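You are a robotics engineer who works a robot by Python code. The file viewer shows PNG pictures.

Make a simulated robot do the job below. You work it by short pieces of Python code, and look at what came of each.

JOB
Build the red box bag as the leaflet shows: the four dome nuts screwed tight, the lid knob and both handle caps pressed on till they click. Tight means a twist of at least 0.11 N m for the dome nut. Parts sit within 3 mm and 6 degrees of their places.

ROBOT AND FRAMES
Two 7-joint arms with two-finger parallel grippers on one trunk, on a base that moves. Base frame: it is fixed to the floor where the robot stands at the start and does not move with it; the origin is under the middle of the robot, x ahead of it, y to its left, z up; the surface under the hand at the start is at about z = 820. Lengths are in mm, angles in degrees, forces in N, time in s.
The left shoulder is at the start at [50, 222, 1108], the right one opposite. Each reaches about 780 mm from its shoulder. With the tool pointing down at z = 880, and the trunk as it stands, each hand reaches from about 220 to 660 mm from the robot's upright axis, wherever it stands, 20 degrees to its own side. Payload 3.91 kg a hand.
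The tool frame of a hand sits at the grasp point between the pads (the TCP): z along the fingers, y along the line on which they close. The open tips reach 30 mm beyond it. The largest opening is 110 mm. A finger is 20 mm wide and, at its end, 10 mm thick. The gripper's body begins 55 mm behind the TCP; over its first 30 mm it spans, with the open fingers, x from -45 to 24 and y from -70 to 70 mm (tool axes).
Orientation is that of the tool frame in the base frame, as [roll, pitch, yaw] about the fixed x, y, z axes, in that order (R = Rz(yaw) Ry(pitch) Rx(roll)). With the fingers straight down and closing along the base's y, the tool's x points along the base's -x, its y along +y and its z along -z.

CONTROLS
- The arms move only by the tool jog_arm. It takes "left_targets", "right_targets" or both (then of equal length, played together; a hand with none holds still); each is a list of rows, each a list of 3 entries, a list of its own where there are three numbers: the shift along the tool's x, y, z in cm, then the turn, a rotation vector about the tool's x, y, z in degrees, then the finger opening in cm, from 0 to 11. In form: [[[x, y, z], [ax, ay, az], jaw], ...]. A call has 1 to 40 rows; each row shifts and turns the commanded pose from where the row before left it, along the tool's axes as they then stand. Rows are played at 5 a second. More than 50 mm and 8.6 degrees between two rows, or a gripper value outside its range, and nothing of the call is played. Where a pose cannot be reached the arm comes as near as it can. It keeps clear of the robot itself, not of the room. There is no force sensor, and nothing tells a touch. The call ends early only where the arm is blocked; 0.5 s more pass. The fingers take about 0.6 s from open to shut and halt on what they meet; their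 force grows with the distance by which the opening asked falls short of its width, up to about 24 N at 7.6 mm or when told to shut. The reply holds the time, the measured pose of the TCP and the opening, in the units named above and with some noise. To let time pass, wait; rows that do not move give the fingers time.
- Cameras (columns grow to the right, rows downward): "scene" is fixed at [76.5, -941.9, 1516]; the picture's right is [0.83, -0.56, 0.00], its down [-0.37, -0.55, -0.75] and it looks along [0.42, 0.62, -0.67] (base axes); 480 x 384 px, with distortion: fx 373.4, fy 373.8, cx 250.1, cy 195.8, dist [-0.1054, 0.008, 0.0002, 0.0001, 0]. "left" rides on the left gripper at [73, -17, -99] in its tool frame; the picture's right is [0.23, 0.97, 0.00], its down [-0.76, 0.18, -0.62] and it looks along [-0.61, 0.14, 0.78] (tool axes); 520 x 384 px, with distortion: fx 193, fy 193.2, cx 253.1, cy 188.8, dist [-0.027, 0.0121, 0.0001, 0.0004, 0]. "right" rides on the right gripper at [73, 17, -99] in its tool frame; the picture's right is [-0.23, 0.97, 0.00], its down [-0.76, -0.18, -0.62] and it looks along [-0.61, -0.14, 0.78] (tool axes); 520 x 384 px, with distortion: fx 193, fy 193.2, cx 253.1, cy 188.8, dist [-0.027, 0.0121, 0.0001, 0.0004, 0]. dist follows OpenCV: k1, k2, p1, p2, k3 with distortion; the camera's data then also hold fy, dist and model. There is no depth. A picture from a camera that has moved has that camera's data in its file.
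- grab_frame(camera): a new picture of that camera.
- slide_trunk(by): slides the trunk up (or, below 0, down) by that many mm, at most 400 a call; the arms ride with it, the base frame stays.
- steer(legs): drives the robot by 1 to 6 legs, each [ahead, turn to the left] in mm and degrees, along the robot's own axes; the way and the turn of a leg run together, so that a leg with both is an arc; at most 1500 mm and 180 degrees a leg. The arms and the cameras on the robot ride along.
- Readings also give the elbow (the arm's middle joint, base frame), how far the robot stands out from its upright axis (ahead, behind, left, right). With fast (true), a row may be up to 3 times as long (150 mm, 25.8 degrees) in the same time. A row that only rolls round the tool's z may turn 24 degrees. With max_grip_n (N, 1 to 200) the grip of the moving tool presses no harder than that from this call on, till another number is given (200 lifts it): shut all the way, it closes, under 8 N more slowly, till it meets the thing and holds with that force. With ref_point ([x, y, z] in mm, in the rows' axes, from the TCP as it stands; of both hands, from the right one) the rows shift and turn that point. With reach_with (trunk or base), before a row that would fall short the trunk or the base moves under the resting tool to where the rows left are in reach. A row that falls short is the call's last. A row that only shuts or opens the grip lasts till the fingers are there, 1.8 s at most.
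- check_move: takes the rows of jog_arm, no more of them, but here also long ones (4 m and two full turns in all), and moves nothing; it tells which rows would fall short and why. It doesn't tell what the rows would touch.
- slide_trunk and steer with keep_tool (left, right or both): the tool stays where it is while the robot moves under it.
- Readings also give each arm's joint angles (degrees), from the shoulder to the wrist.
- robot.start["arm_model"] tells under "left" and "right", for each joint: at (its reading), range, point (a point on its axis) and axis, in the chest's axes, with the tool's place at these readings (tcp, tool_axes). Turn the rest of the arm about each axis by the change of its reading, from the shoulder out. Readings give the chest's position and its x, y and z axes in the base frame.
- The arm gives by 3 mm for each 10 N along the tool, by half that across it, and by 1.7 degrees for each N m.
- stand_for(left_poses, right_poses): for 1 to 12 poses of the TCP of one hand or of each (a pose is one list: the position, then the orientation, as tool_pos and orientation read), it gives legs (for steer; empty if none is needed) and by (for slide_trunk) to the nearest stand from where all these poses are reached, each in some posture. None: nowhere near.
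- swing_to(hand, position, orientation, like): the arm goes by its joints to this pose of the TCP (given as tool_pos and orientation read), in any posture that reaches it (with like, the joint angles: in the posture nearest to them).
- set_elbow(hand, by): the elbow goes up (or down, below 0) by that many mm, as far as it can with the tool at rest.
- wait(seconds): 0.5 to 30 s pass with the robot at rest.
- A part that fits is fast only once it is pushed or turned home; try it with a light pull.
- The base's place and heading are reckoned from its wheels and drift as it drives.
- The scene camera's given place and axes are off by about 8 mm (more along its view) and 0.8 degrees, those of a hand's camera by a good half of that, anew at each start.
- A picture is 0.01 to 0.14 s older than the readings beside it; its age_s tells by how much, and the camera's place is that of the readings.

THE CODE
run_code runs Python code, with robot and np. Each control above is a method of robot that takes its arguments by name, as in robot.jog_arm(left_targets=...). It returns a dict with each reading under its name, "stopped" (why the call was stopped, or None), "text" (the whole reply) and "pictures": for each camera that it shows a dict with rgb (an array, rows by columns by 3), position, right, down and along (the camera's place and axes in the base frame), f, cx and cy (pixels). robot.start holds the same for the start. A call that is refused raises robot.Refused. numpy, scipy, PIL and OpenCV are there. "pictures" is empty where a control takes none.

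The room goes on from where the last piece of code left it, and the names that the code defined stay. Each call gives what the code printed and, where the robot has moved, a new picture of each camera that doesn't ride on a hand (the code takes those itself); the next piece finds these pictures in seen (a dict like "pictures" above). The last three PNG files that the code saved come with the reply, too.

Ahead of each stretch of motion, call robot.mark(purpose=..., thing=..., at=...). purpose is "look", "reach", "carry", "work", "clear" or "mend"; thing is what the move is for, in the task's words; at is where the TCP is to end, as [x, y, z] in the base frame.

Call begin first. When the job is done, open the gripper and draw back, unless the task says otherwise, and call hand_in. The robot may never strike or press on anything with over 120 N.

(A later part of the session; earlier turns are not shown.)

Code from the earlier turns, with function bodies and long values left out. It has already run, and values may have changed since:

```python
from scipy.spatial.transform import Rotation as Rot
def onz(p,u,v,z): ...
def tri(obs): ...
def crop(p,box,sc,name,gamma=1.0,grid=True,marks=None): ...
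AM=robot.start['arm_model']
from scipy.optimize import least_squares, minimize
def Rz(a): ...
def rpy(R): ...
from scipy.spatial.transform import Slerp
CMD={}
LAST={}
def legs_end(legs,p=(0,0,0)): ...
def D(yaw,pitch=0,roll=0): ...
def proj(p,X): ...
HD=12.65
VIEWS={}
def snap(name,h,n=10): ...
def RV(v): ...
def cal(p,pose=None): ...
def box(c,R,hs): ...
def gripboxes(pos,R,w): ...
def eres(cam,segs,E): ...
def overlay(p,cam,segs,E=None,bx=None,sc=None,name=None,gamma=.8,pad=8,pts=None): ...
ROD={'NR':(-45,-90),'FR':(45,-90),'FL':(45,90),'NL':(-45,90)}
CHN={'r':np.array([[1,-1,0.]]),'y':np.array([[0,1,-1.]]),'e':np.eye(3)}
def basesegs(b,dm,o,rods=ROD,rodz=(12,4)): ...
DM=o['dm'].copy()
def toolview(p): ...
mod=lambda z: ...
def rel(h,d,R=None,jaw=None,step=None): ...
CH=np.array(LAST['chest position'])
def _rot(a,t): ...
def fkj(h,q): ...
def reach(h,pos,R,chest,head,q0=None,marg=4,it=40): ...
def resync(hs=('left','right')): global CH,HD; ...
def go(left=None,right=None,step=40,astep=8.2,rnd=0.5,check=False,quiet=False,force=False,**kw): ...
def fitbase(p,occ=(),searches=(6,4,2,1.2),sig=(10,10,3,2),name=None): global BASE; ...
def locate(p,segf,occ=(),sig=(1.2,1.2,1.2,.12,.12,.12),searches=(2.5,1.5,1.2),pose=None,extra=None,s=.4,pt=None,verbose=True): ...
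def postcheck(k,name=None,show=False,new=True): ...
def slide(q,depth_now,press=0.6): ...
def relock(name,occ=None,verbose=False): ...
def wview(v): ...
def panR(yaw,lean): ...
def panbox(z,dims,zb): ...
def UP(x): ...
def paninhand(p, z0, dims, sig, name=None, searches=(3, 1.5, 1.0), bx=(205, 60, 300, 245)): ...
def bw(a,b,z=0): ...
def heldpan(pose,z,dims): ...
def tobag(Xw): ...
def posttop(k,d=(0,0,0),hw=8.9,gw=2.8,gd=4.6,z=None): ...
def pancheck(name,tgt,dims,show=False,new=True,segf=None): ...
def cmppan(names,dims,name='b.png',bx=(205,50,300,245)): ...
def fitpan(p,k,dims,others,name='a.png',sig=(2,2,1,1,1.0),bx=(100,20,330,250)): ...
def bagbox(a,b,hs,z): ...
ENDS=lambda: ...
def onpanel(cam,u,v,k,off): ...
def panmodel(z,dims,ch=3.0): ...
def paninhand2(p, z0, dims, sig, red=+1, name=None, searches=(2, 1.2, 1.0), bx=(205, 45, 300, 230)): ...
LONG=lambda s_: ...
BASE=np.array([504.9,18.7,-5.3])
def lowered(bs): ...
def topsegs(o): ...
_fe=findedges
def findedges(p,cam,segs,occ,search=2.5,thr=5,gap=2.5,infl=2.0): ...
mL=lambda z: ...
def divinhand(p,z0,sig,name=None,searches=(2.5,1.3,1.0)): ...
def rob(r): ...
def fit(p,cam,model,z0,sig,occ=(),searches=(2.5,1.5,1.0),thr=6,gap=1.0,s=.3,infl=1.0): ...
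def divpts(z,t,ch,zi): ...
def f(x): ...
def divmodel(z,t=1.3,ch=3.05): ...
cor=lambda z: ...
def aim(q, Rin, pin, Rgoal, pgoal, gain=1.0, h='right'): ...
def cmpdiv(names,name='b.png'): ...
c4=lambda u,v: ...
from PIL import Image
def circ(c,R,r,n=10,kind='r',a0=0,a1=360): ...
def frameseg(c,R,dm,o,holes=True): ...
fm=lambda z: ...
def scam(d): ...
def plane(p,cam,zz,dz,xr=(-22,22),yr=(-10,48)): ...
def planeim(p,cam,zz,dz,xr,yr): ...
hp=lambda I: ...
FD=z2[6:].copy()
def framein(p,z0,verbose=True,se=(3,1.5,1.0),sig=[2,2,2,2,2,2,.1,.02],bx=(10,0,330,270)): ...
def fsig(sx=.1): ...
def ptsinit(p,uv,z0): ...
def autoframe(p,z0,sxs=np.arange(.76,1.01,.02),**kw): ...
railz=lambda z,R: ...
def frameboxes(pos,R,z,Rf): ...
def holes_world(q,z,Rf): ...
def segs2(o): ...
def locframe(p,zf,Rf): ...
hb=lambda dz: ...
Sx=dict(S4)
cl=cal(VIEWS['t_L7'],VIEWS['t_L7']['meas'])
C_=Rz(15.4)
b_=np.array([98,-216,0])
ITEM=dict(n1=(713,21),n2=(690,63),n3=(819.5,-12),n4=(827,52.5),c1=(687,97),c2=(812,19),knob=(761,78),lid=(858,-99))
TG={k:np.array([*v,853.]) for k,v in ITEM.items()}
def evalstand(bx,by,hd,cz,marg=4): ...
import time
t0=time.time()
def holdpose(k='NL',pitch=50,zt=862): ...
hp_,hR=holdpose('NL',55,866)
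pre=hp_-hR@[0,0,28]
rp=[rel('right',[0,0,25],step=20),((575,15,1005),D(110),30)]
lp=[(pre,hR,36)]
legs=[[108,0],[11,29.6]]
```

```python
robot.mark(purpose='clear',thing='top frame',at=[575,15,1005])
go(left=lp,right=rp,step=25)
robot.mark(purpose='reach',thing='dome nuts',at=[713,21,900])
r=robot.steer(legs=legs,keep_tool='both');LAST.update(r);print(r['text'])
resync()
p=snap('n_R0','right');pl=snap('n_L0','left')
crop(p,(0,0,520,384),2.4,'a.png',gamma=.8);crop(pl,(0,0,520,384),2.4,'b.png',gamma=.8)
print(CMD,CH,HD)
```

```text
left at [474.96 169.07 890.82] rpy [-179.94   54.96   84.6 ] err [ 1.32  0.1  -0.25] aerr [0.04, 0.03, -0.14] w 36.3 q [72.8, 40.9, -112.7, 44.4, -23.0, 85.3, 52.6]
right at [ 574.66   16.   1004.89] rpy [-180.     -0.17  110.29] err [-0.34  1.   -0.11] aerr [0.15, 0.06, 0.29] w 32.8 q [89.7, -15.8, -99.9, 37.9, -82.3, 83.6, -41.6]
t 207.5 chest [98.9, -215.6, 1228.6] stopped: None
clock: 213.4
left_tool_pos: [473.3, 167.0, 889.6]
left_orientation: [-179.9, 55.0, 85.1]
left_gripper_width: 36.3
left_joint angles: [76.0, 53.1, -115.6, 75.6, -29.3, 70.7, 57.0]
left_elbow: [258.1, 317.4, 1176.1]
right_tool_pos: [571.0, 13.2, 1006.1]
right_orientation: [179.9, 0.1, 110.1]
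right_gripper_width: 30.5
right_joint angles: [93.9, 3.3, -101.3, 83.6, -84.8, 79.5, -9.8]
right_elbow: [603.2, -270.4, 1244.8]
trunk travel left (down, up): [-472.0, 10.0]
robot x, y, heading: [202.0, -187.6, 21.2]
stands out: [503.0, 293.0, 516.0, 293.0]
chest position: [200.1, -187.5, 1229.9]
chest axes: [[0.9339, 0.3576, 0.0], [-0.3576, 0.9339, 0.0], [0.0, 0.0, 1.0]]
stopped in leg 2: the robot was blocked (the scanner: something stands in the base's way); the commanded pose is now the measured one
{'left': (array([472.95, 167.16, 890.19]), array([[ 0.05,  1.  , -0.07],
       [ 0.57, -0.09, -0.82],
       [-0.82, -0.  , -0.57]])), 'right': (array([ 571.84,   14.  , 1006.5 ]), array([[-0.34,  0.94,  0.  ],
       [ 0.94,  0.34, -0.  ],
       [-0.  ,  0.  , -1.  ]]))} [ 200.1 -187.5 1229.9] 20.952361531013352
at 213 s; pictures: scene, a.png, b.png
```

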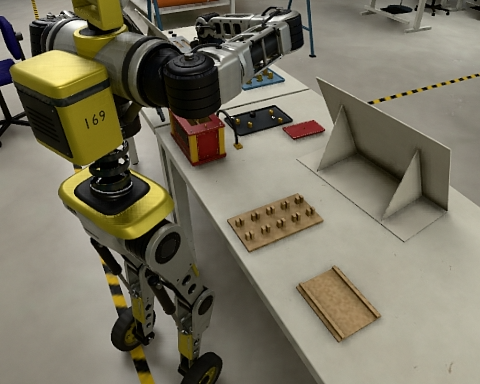

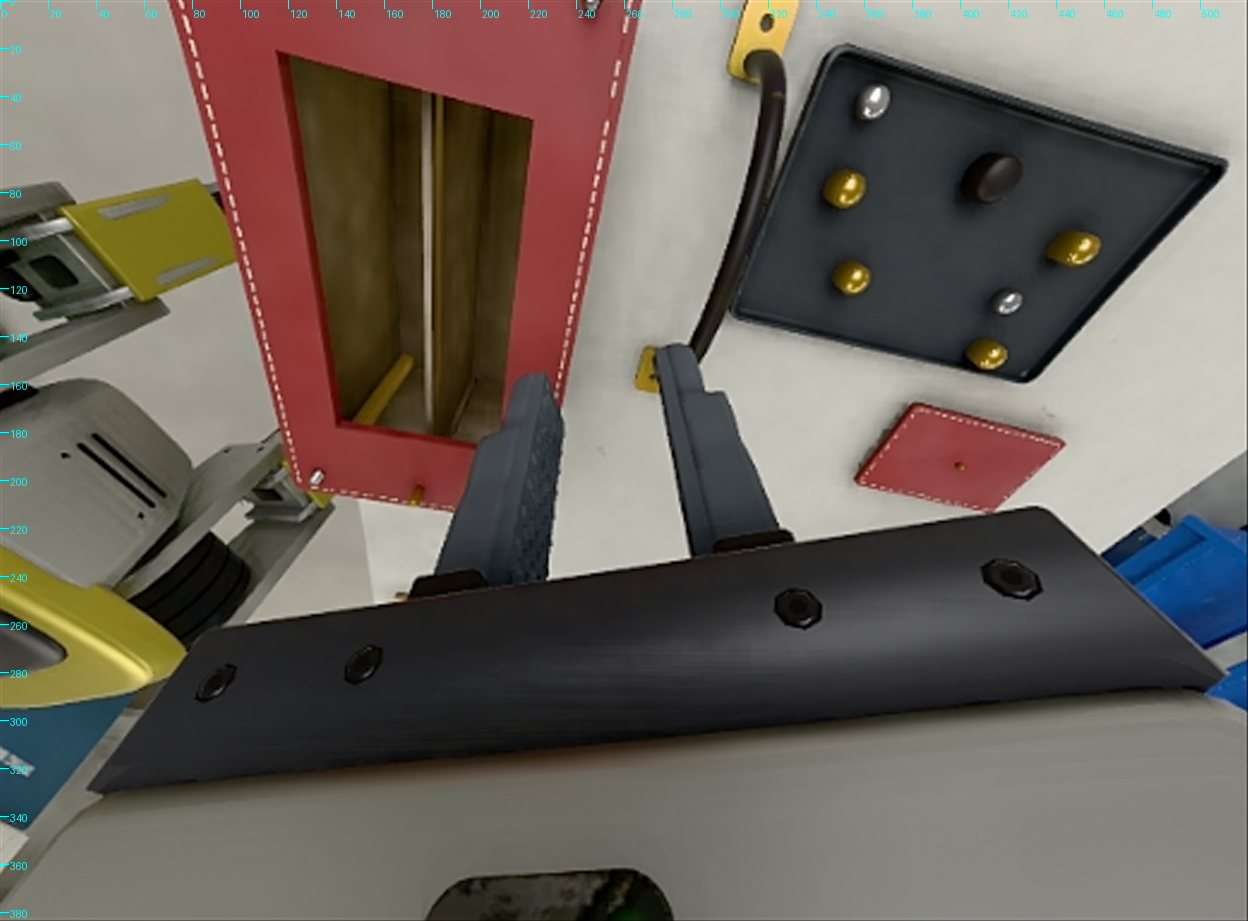

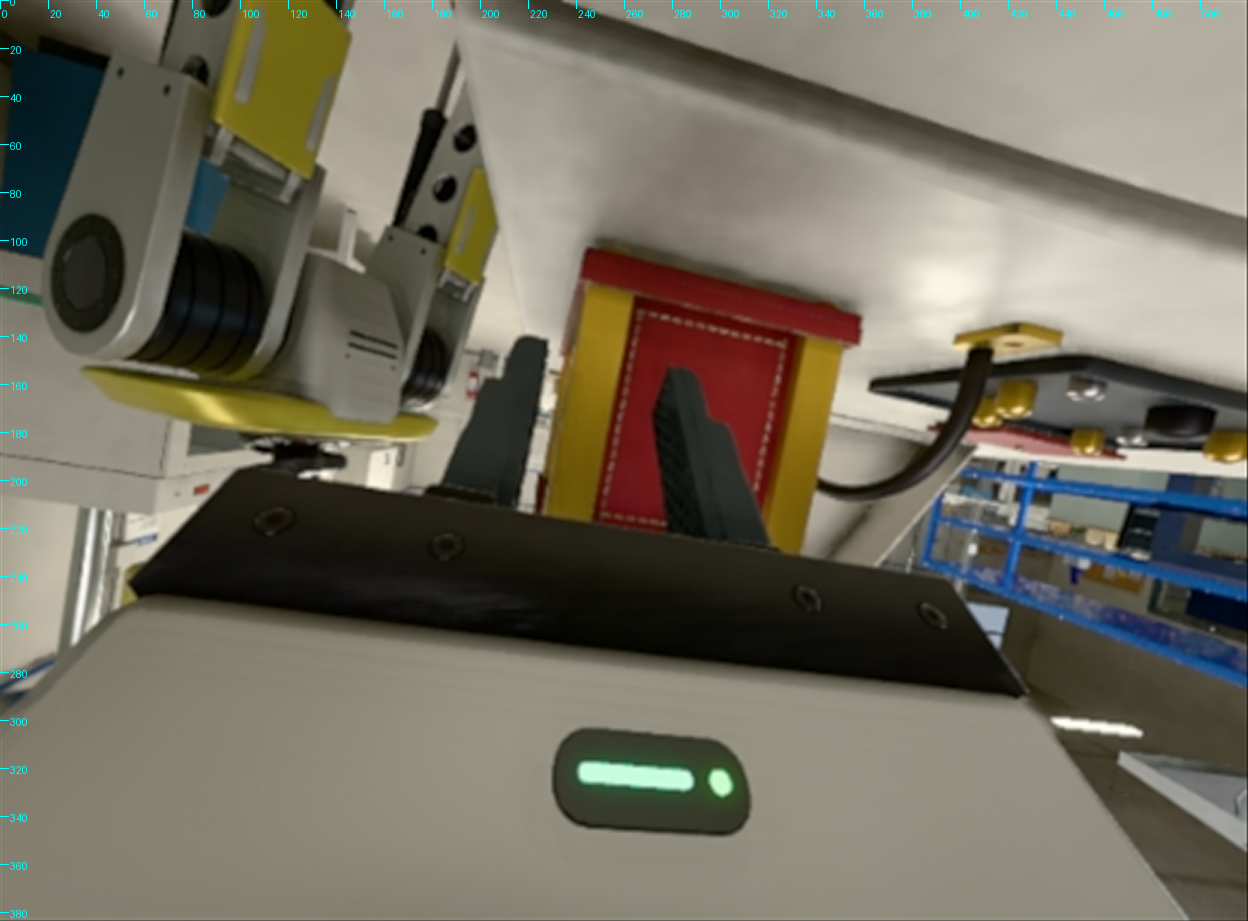

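```python
def holdpose(pitch=55,zt=866):
    R=D(180+BASE[2],pitch);lead=R@[-10,0,30];tip=bw(-48.5,90,zt)
    return tip-lead,R
for legs in ([[-26,0],[0,30]],[[-26,0],[0,32.5]],[[-26,0],[0,35]],[[-32,0],[0,30],[8,2]]):
    bx,by,hd=legs_end(legs,(202,-187.6,21.2))
    for cz in (1230,1200):
        ch=np.array([bx,by,cz]);sh=ch+Rz(hd)@[50,-222,0]
        e,q,el=reach('left',*holdpose(),ch,hd)
        print(legs,round(bx),round(by),round(hd,1),cz,evalstand(bx,by,hd,cz),'dNR',np.linalg.norm(sh[:2]-TG['NR'][:2]).round(),'dn4',np.linalg.norm(sh[:2]-TG['n4'][:2]).round(),'L',round(e),q.round(),el.round())
ch=np.array([177.8,-197,1230])
for k in ('NR','FR','FL','NL','n1','n4','lid','mid'): print(k,reach('right',TG[k],D(230),ch,53.7))
```

```text
[[-26, 0], [0, 30]] 178 -197 51.2 1230 {'n4': 7} dNR 241.0 dn4 566.0 L 0 [  39.   37.  -80.  108. -158.   30. -152.] [   7.  208. 1039.]
[[-26, 0], [0, 30]] 178 -197 51.2 1200 {} dNR 241.0 dn4 566.0 L 0 [  46.   39.  -84.  113. -158.   32. -145.] [  12.  227. 1033.]
[[-26, 0], [0, 32.5]] 178 -197 53.7 1230 {'n4': 1, 'NRu': 1} dNR 231.0 dn4 557.0 L 0 [  42.   35.  -83.  106. -156.   29. -152.] [   7.  206. 1043.]
[[-26, 0], [0, 32.5]] 178 -197 53.7 1200 {'NR': 2, 'NRu': 5} dNR 231.0 dn4 557.0 L 0 [  52.   36.  -90.  111. -158.   30. -142.] [  15.  229. 1044.]
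[[-26, 0], [0, 35]] 178 -197 56.2 1230 {'NR': 4, 'NRu': 8} dNR 221.0 dn4 548.0 L 0 [  46.   32.  -87.  104. -156.   27. -150.] [   9.  205. 1050.]
[[-26, 0], [0, 35]] 178 -197 56.2 1200 {'NR': 10, 'NRu': 12} dNR 221.0 dn4 548.0 L 0 [  57.   33.  -95.  109. -159.   29. -138.] [  19.  229. 1056.]
[[-32, 0], [0, 30], [8, 2]] 177 -193 53.2 1230 {'n4': 1, 'NRu': 3} dNR 229.0 dn4 557.0 L 0 [  41.   35.  -82.  107. -157.   30. -152.] [   8.  209. 1039.]
[[-32, 0], [0, 30], [8, 2]] 177 -193 53.2 1200 {'NR': 4, 'NRu': 6} dNR 229.0 dn4 557.0 L 0 [  49.   37.  -87.  111. -158.   32. -144.] [  14.  229. 1036.]
NR (np.float64(0.010154381391598612), array([  98.48,   43.87, -117.52,  139.18, -102.66,   71.35,  -80.38]), array([ 676.09, -220.87, 1254.33]))
FR (np.float64(0.004361675978281098), array([  99.78,   61.12, -118.02,  132.38,  -99.83,   72.53, -104.69]), array([ 683.5 , -309.77, 1247.8 ]))
FL (np.float64(0.009722793825861803), array([  93.11,   31.05, -107.84,   92.4 ,  -87.92,   73.69, -115.66]), array([ 653.81, -156.08, 1238.28]))
NL (np.float64(0.02894905246827752), array([  93.41,   21.44, -107.75,   97.77,  -89.01,   73.24, -100.61]), array([ 627.96, -113.4 , 1240.82]))
n1 (np.float64(0.09081656009177075), array([  81.81,   44.37, -114.5 ,   75.72,  -88.34,   59.27, -144.11]), array([ 675.2 , -224.84, 1189.68]))
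n4 (np.float64(1.220561200599881), array([  72.5 ,   22.31, -103.4 ,   15.  ,  -74.6 ,   68.99,  175.49]), array([ 621.88, -128.29, 1140.55]))
lid (np.float64(0.03993748092898637), array([  77.89,   54.56, -112.69,   53.3 ,  -75.12,   59.89,  179.86]), array([ 680.96, -278.96, 1183.1 ]))
mid (np.float64(0.030184122422873338), array([  97.09,   40.07, -111.46,  118.15,  -93.19,   72.59,  -98.75]), array([ 670.83, -200.79, 1252.36]))
at 213 s; pictures: none, as the robot has not moved
```

```python
def holdpose(pitch=-78,zt=880):
    R=D(BASE[2],pitch);lead=R@[10,0,30];tip=bw(-48.6,90,zt)
    return tip-lead,R
ch=np.array([177.8,-197,1230])
for pt in (-65,-78,-90): print(pt,holdpose(pt)[0],reach('left',*holdpose(pt),ch,53.7,q0=[76,53,-115,75,-29,70,57]))
r=robot.steer(legs=[[-26,0]],keep_tool='both');LAST.update(r);print(r['stopped'],r['robot x, y, heading'])
r=robot.steer(legs=[[0,32.5]],keep_tool='right');LAST.update(r);print(r['text'])
resync()
p=snap('n_R1','right');pl=snap('n_L1','left')
crop(p,(0,0,520,384),2.4,'a.png',gamma=.8);crop(pl,(0,0,520,384),2.4,'b.png',gamma=.8)
```

```text
-65 [433.54 115.71 883.62] (np.float64(0.02533955604096572), array([  31.76,   35.68,  -73.7 ,  105.26, -160.  ,   18.51,   22.59]), array([ -17.38,  179.54, 1017.95]))
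-78 [433.53 115.71 876.46] (np.float64(0.029829511173975417), array([  72.49,   23.68, -136.11,   97.9 ,  -69.2 ,  -46.5 ,  -34.79]), array([  96.67,  248.33, 1132.6 ]))
-90 [434.95 115.58 870.  ] (np.float64(0.010055820430499319), array([  65.78,   20.65, -136.62,   87.91,  -82.05,  -58.95,  -25.11]), array([ 103.52,  232.78, 1100.52]))
None [176.5, -194.6, 20.7]
clock: 220.2
left_tool_pos: [231.8, 272.4, 890.9]
left_orientation: [-180.0, 55.0, 117.6]
left_gripper_width: 36.3
left_joint angles: [75.0, 48.7, -113.7, 67.5, -28.3, 74.8, 56.4]
left_elbow: [-21.7, 262.0, 1168.6]
right_tool_pos: [572.8, 15.6, 1004.8]
right_orientation: [-179.9, -0.1, 110.2]
right_gripper_width: 30.5
right_joint angles: [98.3, 49.1, -106.7, 112.6, -88.9, 78.2, 5.8]
right_elbow: [680.1, -248.9, 1252.0]
trunk travel left (down, up): [-471.0, 11.0]
robot x, y, heading: [175.6, -196.6, 53.7]
stands out: [530.0, 293.0, 501.0, 501.0]
chest position: [177.0, -197.7, 1229.1]
chest axes: [[0.5939, 0.8045, -0.0001], [-0.8045, 0.5939, 0.0001], [0.0001, 0.0, 1.0]]
at 220 s; pictures: scene, a.png, b.png
```

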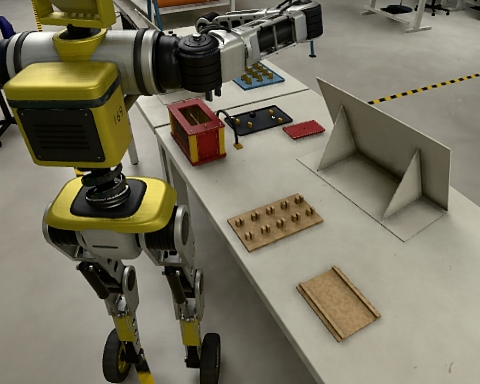

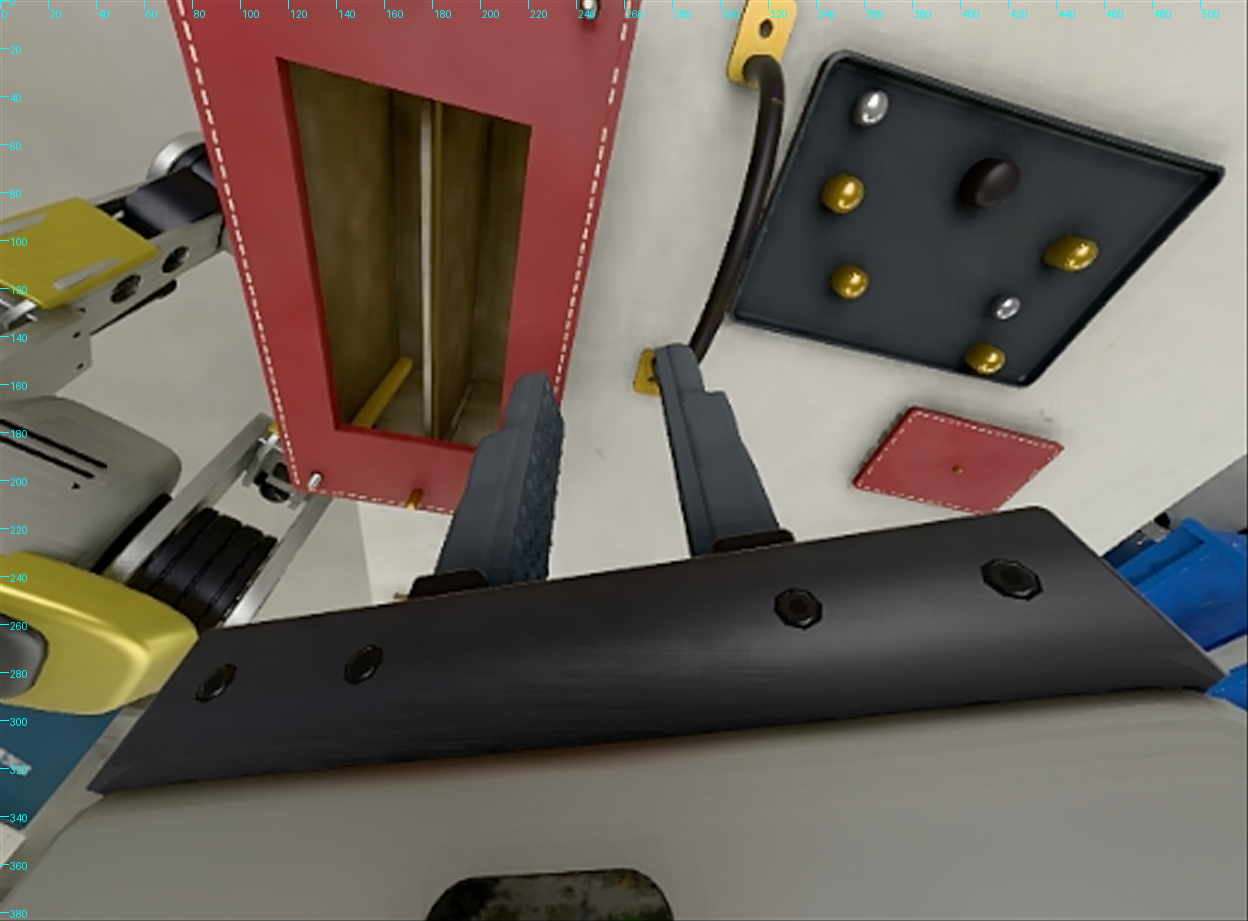

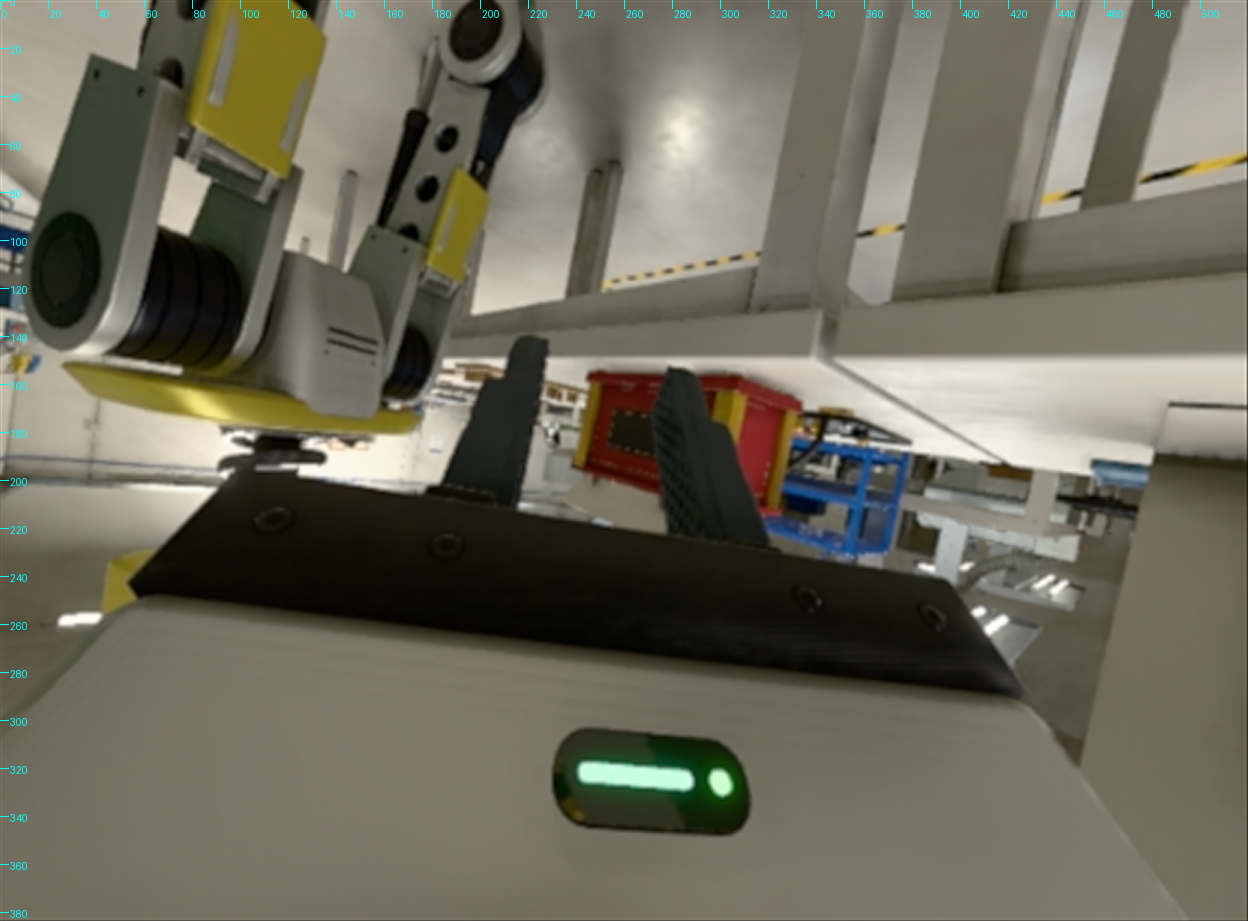

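```python
ZF=936.5
def framew(b,o,holes=False): return frameseg(np.array([b[0],b[1],ZF]),Rz(b[2]),FD,o,holes=holes)
p=VIEWS['n_R1'];cw=cal(p,p['meas']);print(p['meas'][0],p['read'][0],p['cmd'][0])
m=lambda z:frameseg(z[:3],RV([z[3],z[4],0])@Rz(z[5]),FD,cw['position'],holes=False)
z,E,st=fit(p,cw,m,[BASE[0],BASE[1],ZF,0,0,BASE[2]],[4,4,2,.2,.2,1],gripboxes(*p['meas'],p['w']),searches=(4,2,1));print(z.round(2),st,BASE)
overlay(p,cw,m(z),E,(60,0,280,230),4.5,'a.png',pts=[z[:3]+Rz(z[5])@[*ROD[k],7] for k in ROD])
for k,uv in dict(n1=(353.5,117.5),n2=(350.7,80.7),n3=(410.3,149.5),n4=(446.5,106),c1=(363,44.5),c2=(419,128),knob=(412,76)).items():
    print(k,onz(cw,*uv,832).round(1),ITEM[k])
hp_,hR=holdpose(-78);pre=hp_-hR@[0,0,25]
Rm=Slerp([0,1],Rot.from_matrix([CMD['left'][1],hR]))(.5).as_matrix();print(rpy(Rm),Rm[:,2],Rm[:,0],np.degrees(Rot.from_matrix(hR@CMD['left'][1].T).magnitude()))
lp=[((330,170,885),Slerp([0,1],Rot.from_matrix([CMD['left'][1],hR]))(.7).as_matrix(),36),(pre,hR,36)]
go(left=lp,check=True)
```

```text
[ 573.83   17.16 1004.67] [ 572.8   15.6 1004.8] [ 573.32   16.38 1004.74]
[504.77  18.29 934.89   0.09   0.61  -5.59] (997, 0.1) [504.9  18.7  -5.3]
n1 [711.1  21.4 832. ] (713, 21)
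n2 [688.2  62.9 832. ] (690, 63)
n3 [818.3 -12.2 832. ] (819.5, -12)
n4 [826.3  51.9 832. ] (827, 52.5)
c1 [686.3  98.4 832. ] (687, 97)
c2 [809.7  20.1 832. ] (812, 19)
knob [759.4  77.6 832. ] (761, 78)
[136.86  -8.42  63.96] [ 0.66 -0.2  -0.72] [0.43 0.89 0.15] 158.04342981713862
21 rows; every row is in reach
at 220 s; pictures: scene, a.png
```

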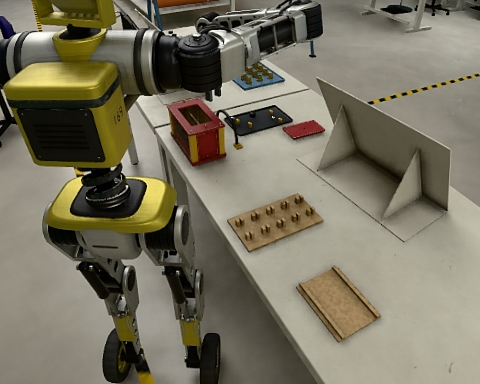

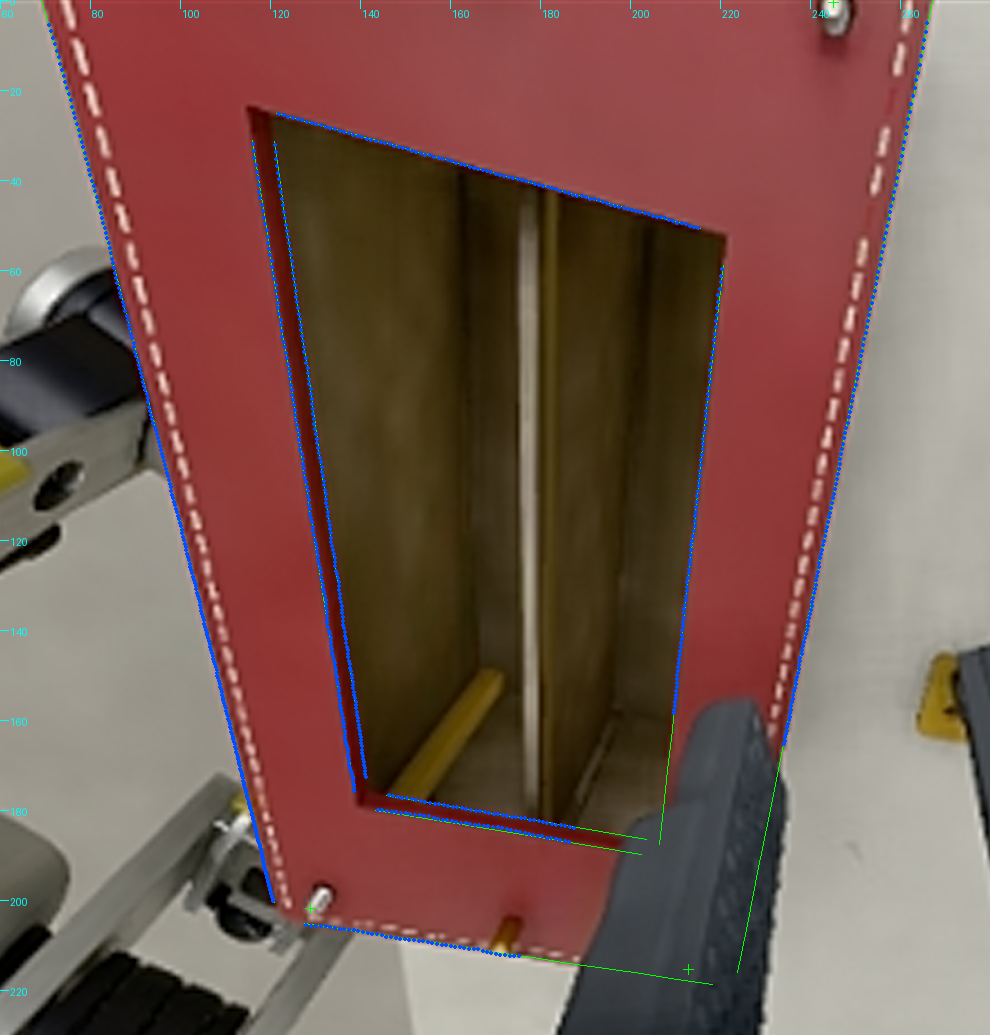

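```python
BASE[:]=[504.8,18.4,-5.45]
ITEM.update(n1=(711.5,21.3),n2=(688.5,63),n3=(818.5,-12.2),n4=(826.5,52),c1=(686.5,98),c2=(810,20),knob=(760,77.6))
hp_,hR=holdpose(-78);pre=hp_-hR@[0,0,22]
lp=[((330,170,885),Slerp([0,1],Rot.from_matrix([CMD['left'][1],hR]))(.7).as_matrix(),36),(pre,hR,34)]
rp=[((650,18,995),D(165),30),((700,21,955),D(210),30),((*ITEM['n1'],892),D(235),30)]
robot.mark(purpose='reach',thing='dome nut',at=[*ITEM['n1'],854])
go(left=lp,right=rp)
p=snap('n1_h','right');pl=snap('n_L2','left')
crop(p,(0,0,520,384),2.4,'a.png',gamma=.8);crop(pl,(0,0,520,384),2.4,'b.png',gamma=.8)
```

```text
left at [412.67 118.34 881.67] rpy [-179.68  -77.85   -5.7 ] err [0.4  0.7  0.64] aerr [0.08, 0.15, 0.06] w 34.5 q [20.5, 37.1, -66.2, 101.3, -163.2, -0.8, 17.1]
right at [711.12  21.68 892.42] rpy [ 179.8     0.22 -124.98] err [-0.38  0.38  0.42] aerr [0.29, 0.03, 0.02] w 30.5 q [83.3, 48.2, -108.4, 80.9, -90.8, 65.9, -147.8]
t 224.7 chest [176.4, -197.1, 1229.6] stopped: None
at 225 s; pictures: scene, a.png, b.png
```

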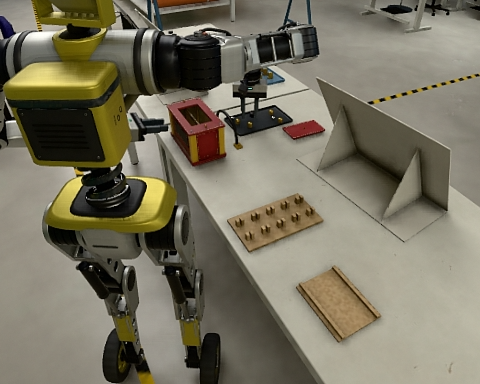

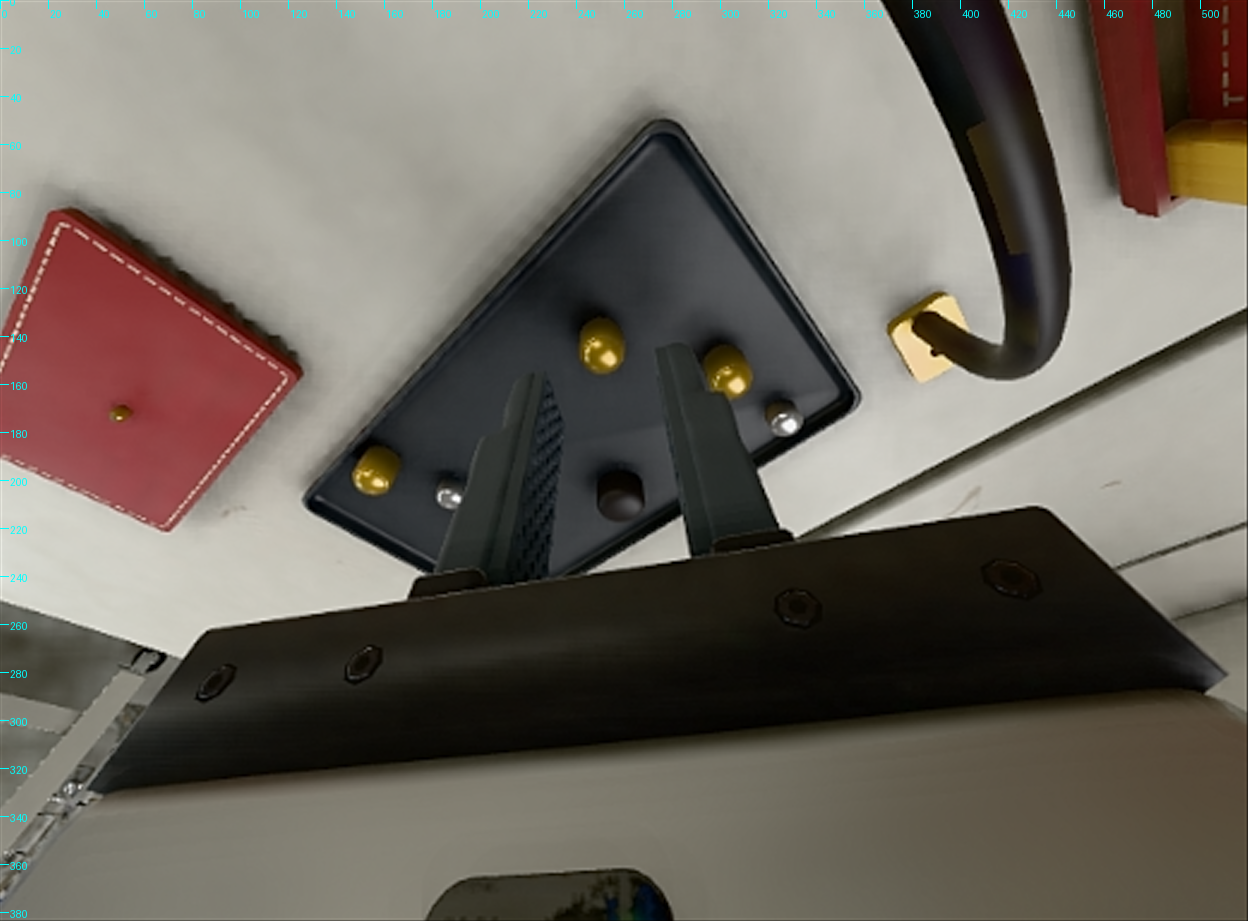

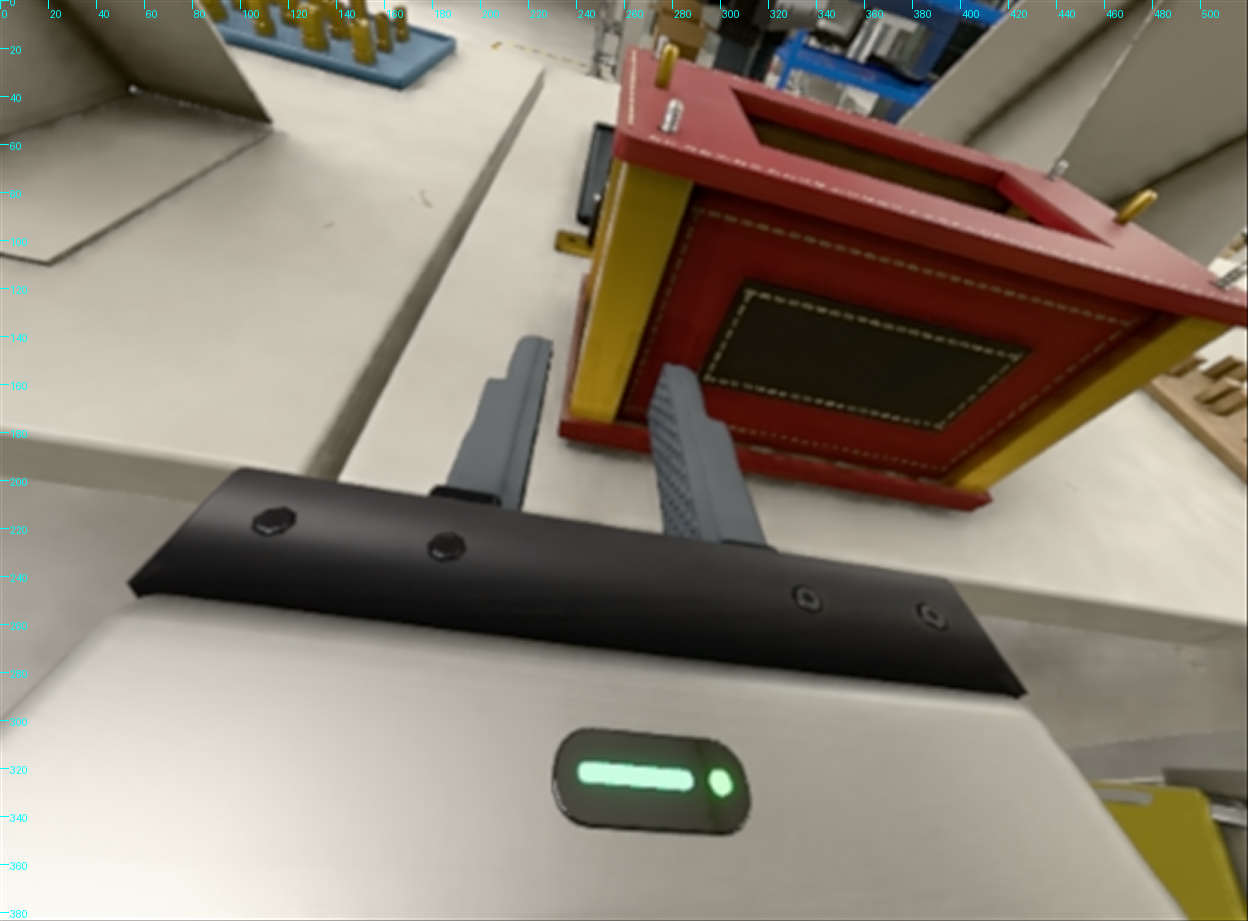

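```python
from scipy.spatial import ConvexHull
def revpts(r,hc,hd,nd=5,na=36):
    a=np.linspace(0,2*np.pi,na,endpoint=False);rings=[(r,0),(r,hc)]+[(r*np.cos(t),hc+hd*np.sin(t)) for t in np.linspace(0,np.pi/2*.92,nd+1)[1:]]
    return np.concatenate([np.c_[rr*np.cos(a),rr*np.sin(a),np.full(na,zz)] for rr,zz in rings])
def silidx(cam,c,R,dm):
    return ConvexHull(proj(cam,c+revpts(*dm)@R.T)).vertices
def silseg(c,R,dm,idx,kind='y'):
    P_=c+revpts(*dm)[idx]@R.T
    return [(P_[i],P_[(i+1)%len(P_)],kind) for i in range(len(P_))]
print(CHN)
p=VIEWS['n1_h'];cw=cal(p,p['meas'])
ims=[crop(p,(232,126,268,162),14,None,.7),crop(p,(138,178,174,214),14,None,.7),crop(VIEWS['n_L0'],(400,150,436,186),14,None,.7),crop(p,(308,156,344,192),14,None,.6),crop(p,(240,188,276,224),14,None,.5),crop(p,(32,154,68,190),14,None,.7)]
I=Image.new('RGB',(1512,1008))
for i,a in enumerate(ims): I.paste(a,((i%3)*504,(i//3)*504))
I.save('a.png')
pl=VIEWS['n_L2']
def sidesegs(o):
    S_=framew(BASE,o)+[(bw(-53.9,y,838),bw(-53.9,y,926),'e') for y in (98.9,81.1,-81.1,-98.9)]
    return S_+[s for s in basesegs(BASE,DM,o,rods={})]
BODY=[bagbox(0,0,[46.5,91.5,48],882)]+[bagbox(*ROD[k],[7,7,48],882) for k in ROD]
ql=locate(pl,sidesegs,[(c,R,h-2.0) for c,R,h in BODY],sig=(2,2,2,.25,.25,.25),searches=(3,2,1.2))
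overlay(pl,ql,ql['sg'],ql['E'],(220,10,520,230),4.5,'b.png')
pos,R=ql['pose'];print([tobag(pos+R@[x,0,30]) for x in (-10,10)],rpy(R))
```

```text
{'r': array([[ 1., -1.,  0.]]), 'y': array([[ 0.,  1., -1.]]), 'e': array([[1., 0., 0.],
       [0., 1., 0.],
       [0., 0., 1.]])}
loc left pose-cmd [-1.43  2.34 -0.92] [0.35 0.05 0.07] n 672 med 0.16 bias 0.23 sd [0.12 0.05 0.05 0.02 0.02 0.04 0.02]
[array([[-75.95,  92.32, 864.06]]), array([[-71.76,  92.21, 883.61]])] [-178.34  -77.92   -7.  ]
at 225 s; pictures: a.png, b.png
```

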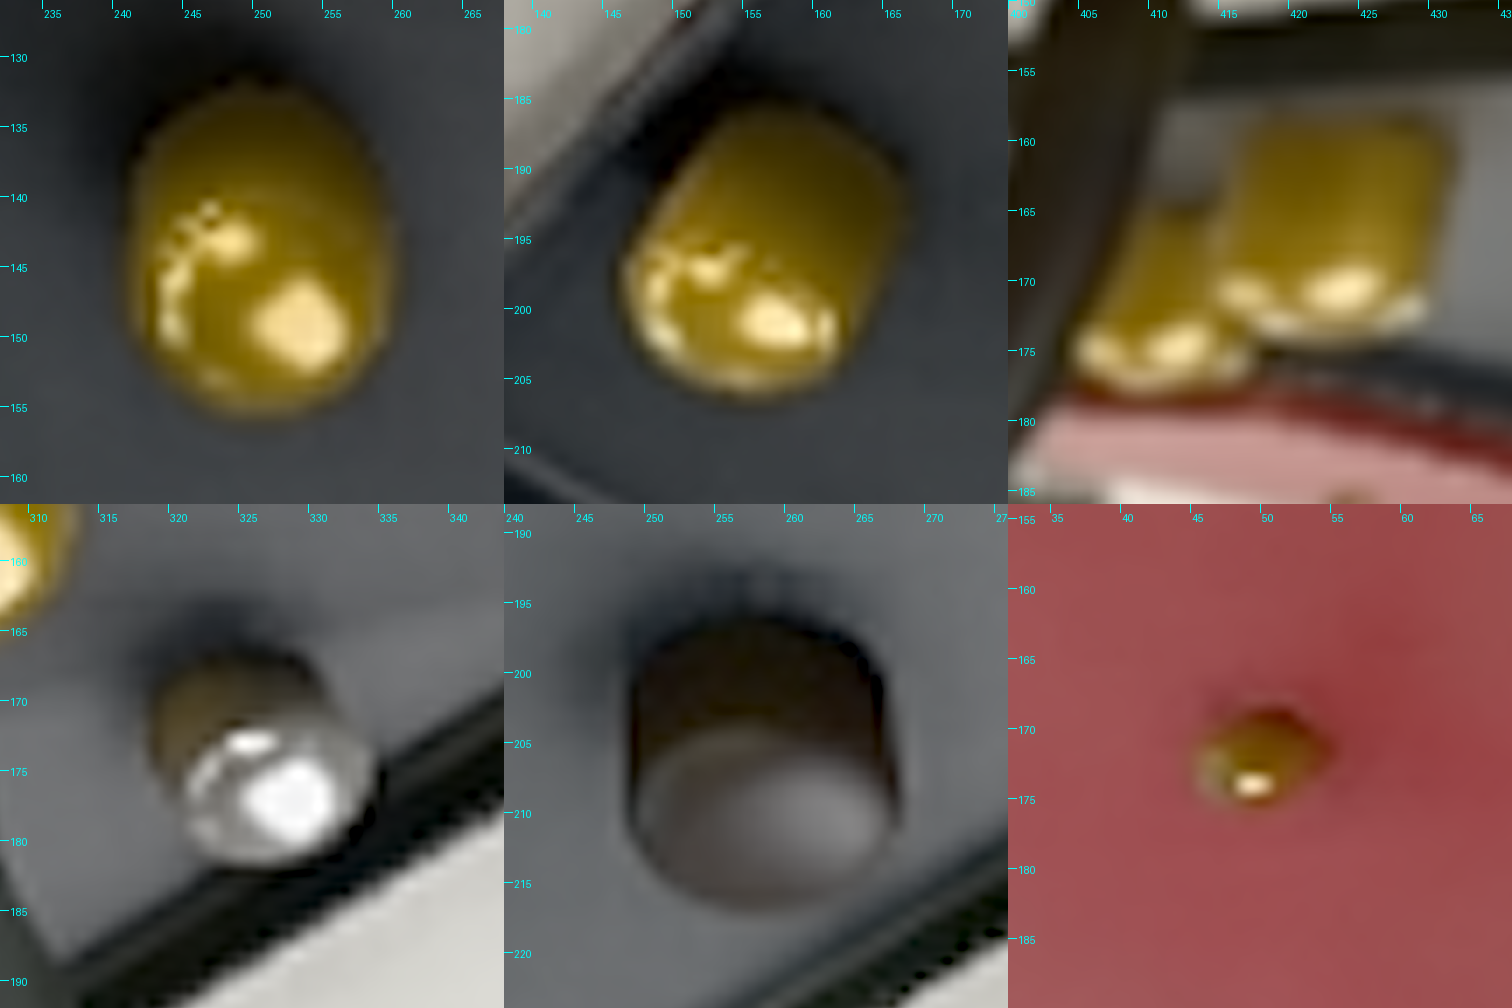

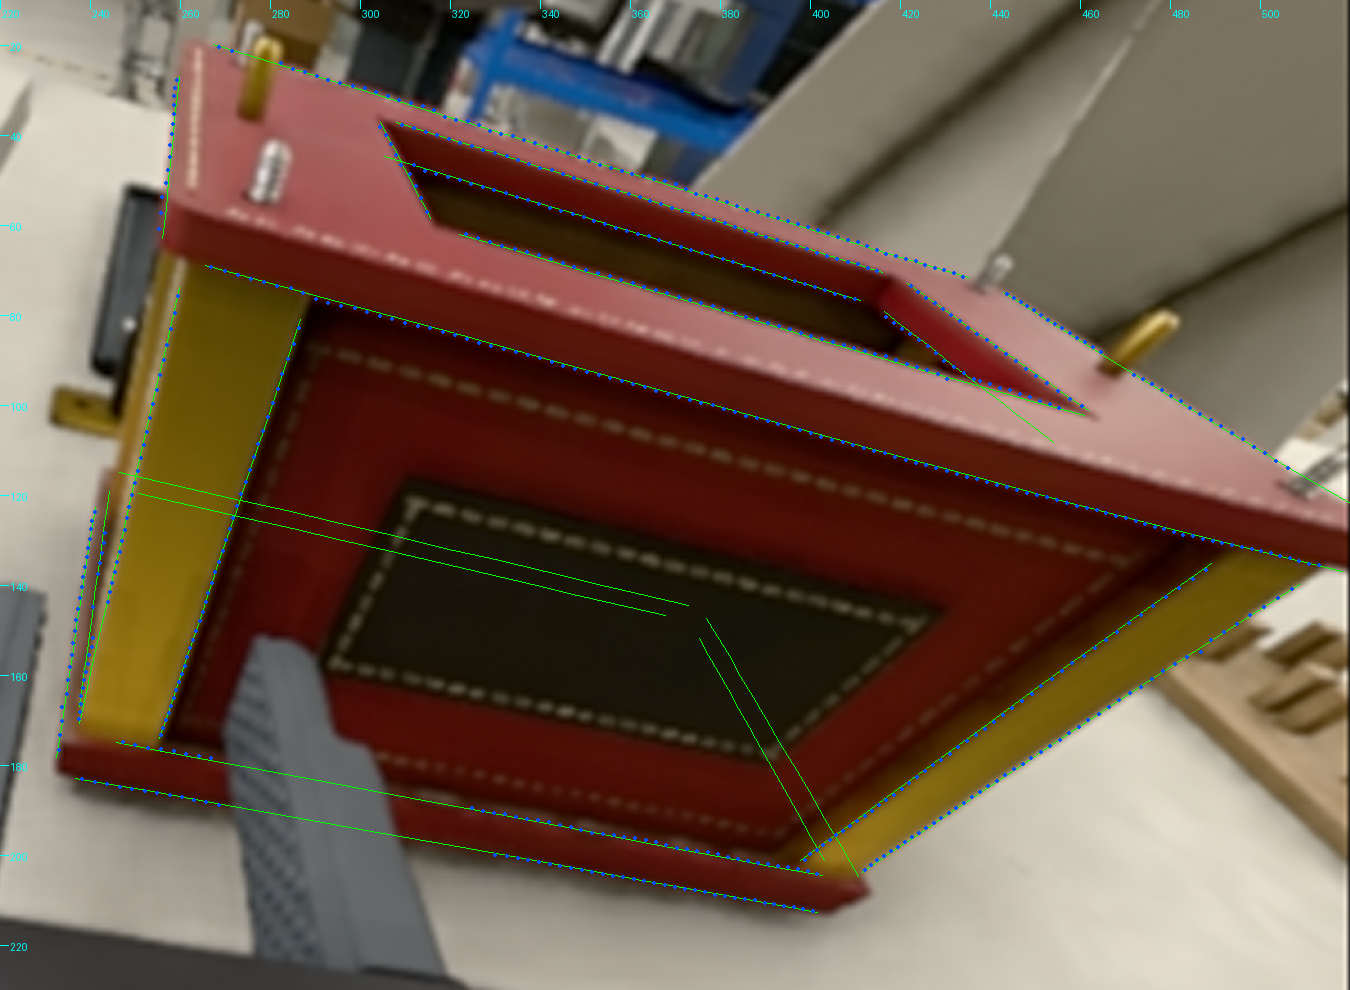

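```python
def fitrev(views,c0,dm0,sigc,sigd,kind='y',thr=4,searches=(2.5,1.5,1.0)):
    # views: list of (p,cam,item index,occ); c0: list of base centres (common z)
    n=len(c0);x0=np.r_[np.array(c0)[:,:2].ravel(),c0[0][2],dm0];sg_=np.r_[np.full(2*n,sigc[0]),sigc[1],sigd];x=x0.copy()
    C=lambda x,i:np.r_[x[2*i:2*i+2],x[2*n]]
    for se in searches:
        dat=[]
        for p,cam,i,occ in views:
            idx=silidx(cam,C(x,i),np.eye(3),x[2*n+1:]);sg=silseg(C(x,i),np.eye(3),x[2*n+1:],idx,kind)
            dat.append((cam,i,idx,_fe(p,cam,sg,occ,se,thr,.7,1.0)))
        f=lambda x:np.concatenate([eres(cam,silseg(C(x,i),np.eye(3),x[2*n+1:],idx),E) for cam,i,idx,E in dat])
        s_=least_squares(lambda x:np.r_[rob(f(x)/.4),(x-x0)/sg_],x);x=s_.x
    print(x.round(2),[len(d[3]) for d in dat],np.median(np.abs(f(x))).round(2))
    ims=[overlay(v[0],cam,silseg(C(x,i),np.eye(3),x[2*n+1:],idx),E,None,14,None,gamma=.7,pad=4) for v,(cam,i,idx,E) in zip(views,dat)]
    return x,ims
def mosaic(ims,name,w=1500):
    x=y=hm=0;pos=[]
    for a in ims:
        if x+a.width>w and x: x=0;y+=hm;hm=0
        pos.append((x,y));x+=a.width;hm=max(hm,a.height)
    I=Image.new('RGB',(min(w,max(px+a.width for (px,_),a in zip(pos,ims))),y+hm))
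    for a,pp in zip(ims,pos): I.paste(a,pp)
    I.save(name)
pA=VIEWS['n1_h'];cA=cal(pA,pA['meas']);pB=VIEWS['n_R1'];cB=cal(pB,pB['meas']);gA=gripboxes(*pA['meas'],pA['w'])
c0=[(*ITEM[k],822.) for k in ('n1','n2','n3','n4')]
x,ims=fitrev([(pA,cA,0,gA),(pA,cA,1,gA),(pA,cA,2,gA)]+[(pB,cB,i,[]) for i in range(4)],c0,[8,15,4],(3,1.5),[1,3,2])
mosaic(ims,'a.png')
print(pA['cmd'][0],pA['meas'][0],pA['read'][0])
# handle top
print(tri([(cal(VIEWS['t_h7'],VIEWS['t_h7']['meas']),334,50),(cl,291,179)]))
```

```text
[712.98  21.49 689.63  62.77 819.99 -12.34 826.46  52.12 823.64   7.49  10.51   7.35] [81, 36, 66, 48, 48, 37, 61] 0.18
[711.5  21.3 892. ] [711.12  21.68 892.42] [711.7  20.  892.3]
(array([606.49,  65.6 , 915.61]), [14.287274987378916, 14.287274987378828])
at 225 s; pictures: a.png
```

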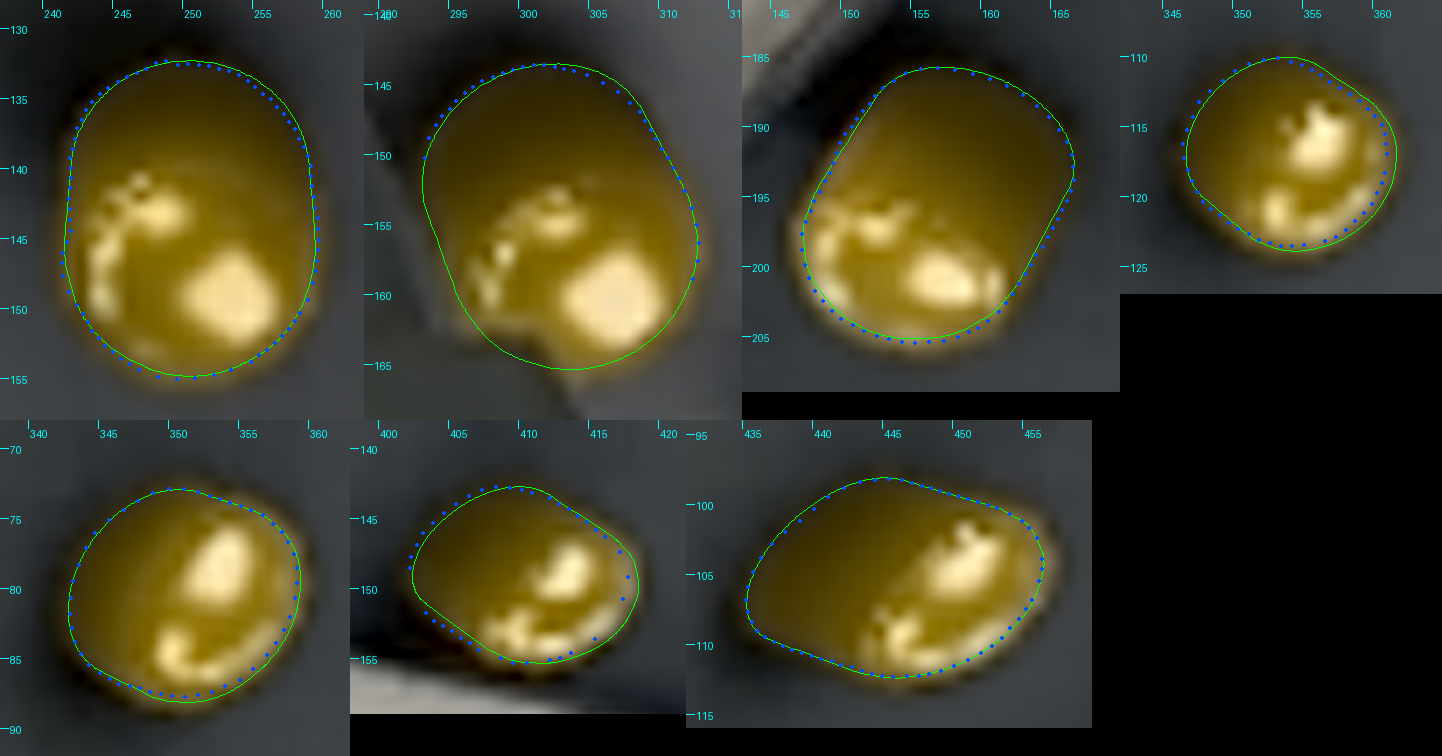

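```python
NUT=[7.5,10.5,7.35];ZN=823.6
for k,i in (('n1',0),('n2',1),('n3',2),('n4',3)): ITEM[k]=tuple(x[2*i:2*i+2])
dl=Rz(BASE[2])@[22.6,-2.0,0]
go(left=[rel('left',Rz(BASE[2])@[10,-2.0,0]),rel('left',dl,jaw=30)],right=[((713.3,21.5,872),None,28),((713.3,21.5,856),None,28)],step=10,rnd=0)
p=snap('n1_o','right');pl=snap('n_L3','left')
ql=locate(pl,sidesegs,[(c,R,h-2.0) for c,R,h in BODY],sig=(2,2,2,.25,.25,.25),searches=(4,2,1.2))
pos,R=ql['pose'];print([tobag(pos+R@[x_,0,30]) for x_ in (-10,10)])
overlay(pl,ql,ql['sg'],ql['E'],(200,0,520,240),4,'b.png')
def nutin(p,z0,dm=None,sig=(2,2,.3),kind='y',thr=4,occ=None,verbose=True):
    dm=NUT if dm is None else dm;q=toolview(p);Rn=np.diag([1.,-1,-1]);z=np.array(z0,float)
    occ=[box([0,s_*(p['w']/2+5.5),0],np.eye(3),[10.5,5.5,30]) for s_ in (-1,1)] if occ is None else occ
    for _ in range(2):
        idx=silidx(q,z,Rn,dm);m=lambda z:silseg(z,Rn,dm,idx,kind)
        for se in (2.5,1.2):
            E=_fe(p,q,m(z),occ,se,thr,.7,.7)
            z=least_squares(lambda z:np.r_[rob(eres(q,m(z),E)/.4),(z-z0)/np.array(sig)],z).x
    if verbose: print('in hand',z.round(2),len(E),np.median(np.abs(eres(q,m(z),E))).round(2))
    return z,overlay(p,q,m(z),E,(225,130,280,190),11,None,gamma=.7)
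zn,I=nutin(p,[0,0,p['meas'][0][2]-ZN],sig=(3,3,3));I.save('a.png')
zn,I=nutin(p,[0,0,p['meas'][0][2]-ZN])
```

```text
left at [436.34 112.87 881.55] rpy [-179.62  -78.04   -5.87] err [ 1.76 -0.63  0.52] aerr [0.07, -0.05, -0.05] w 30.7 q [22.2, 33.2, -66.8, 98.7, -162.6, 0.8, 16.6]
right at [713.5   20.12 855.75] rpy [ 179.89    0.22 -125.04] err [ 0.2  -1.38 -0.25] aerr [0.24, -0.04, -0.04] w 28.2 q [78.8, 45.9, -108.7, 76.3, -91.5, 62.0, -149.2]
t 226.2 chest [176.4, -197.2, 1229.6] stopped: None
loc left pose-cmd [-0.93  2.08 -0.45] [ 0.14  0.03 -0.06] n 630 med 0.16 bias 0.27 sd [0.14 0.04 0.06 0.02 0.02 0.04 0.03]
[array([[-52.82,  89.99, 864.54]]), array([[-48.64,  89.94, 884.1 ]])]
in hand [ 1.17  1.01 29.94] 100 0.2
in hand [ 0.27  0.82 31.43] 100 0.3
at 226 s; pictures: scene, b.png, a.png
```

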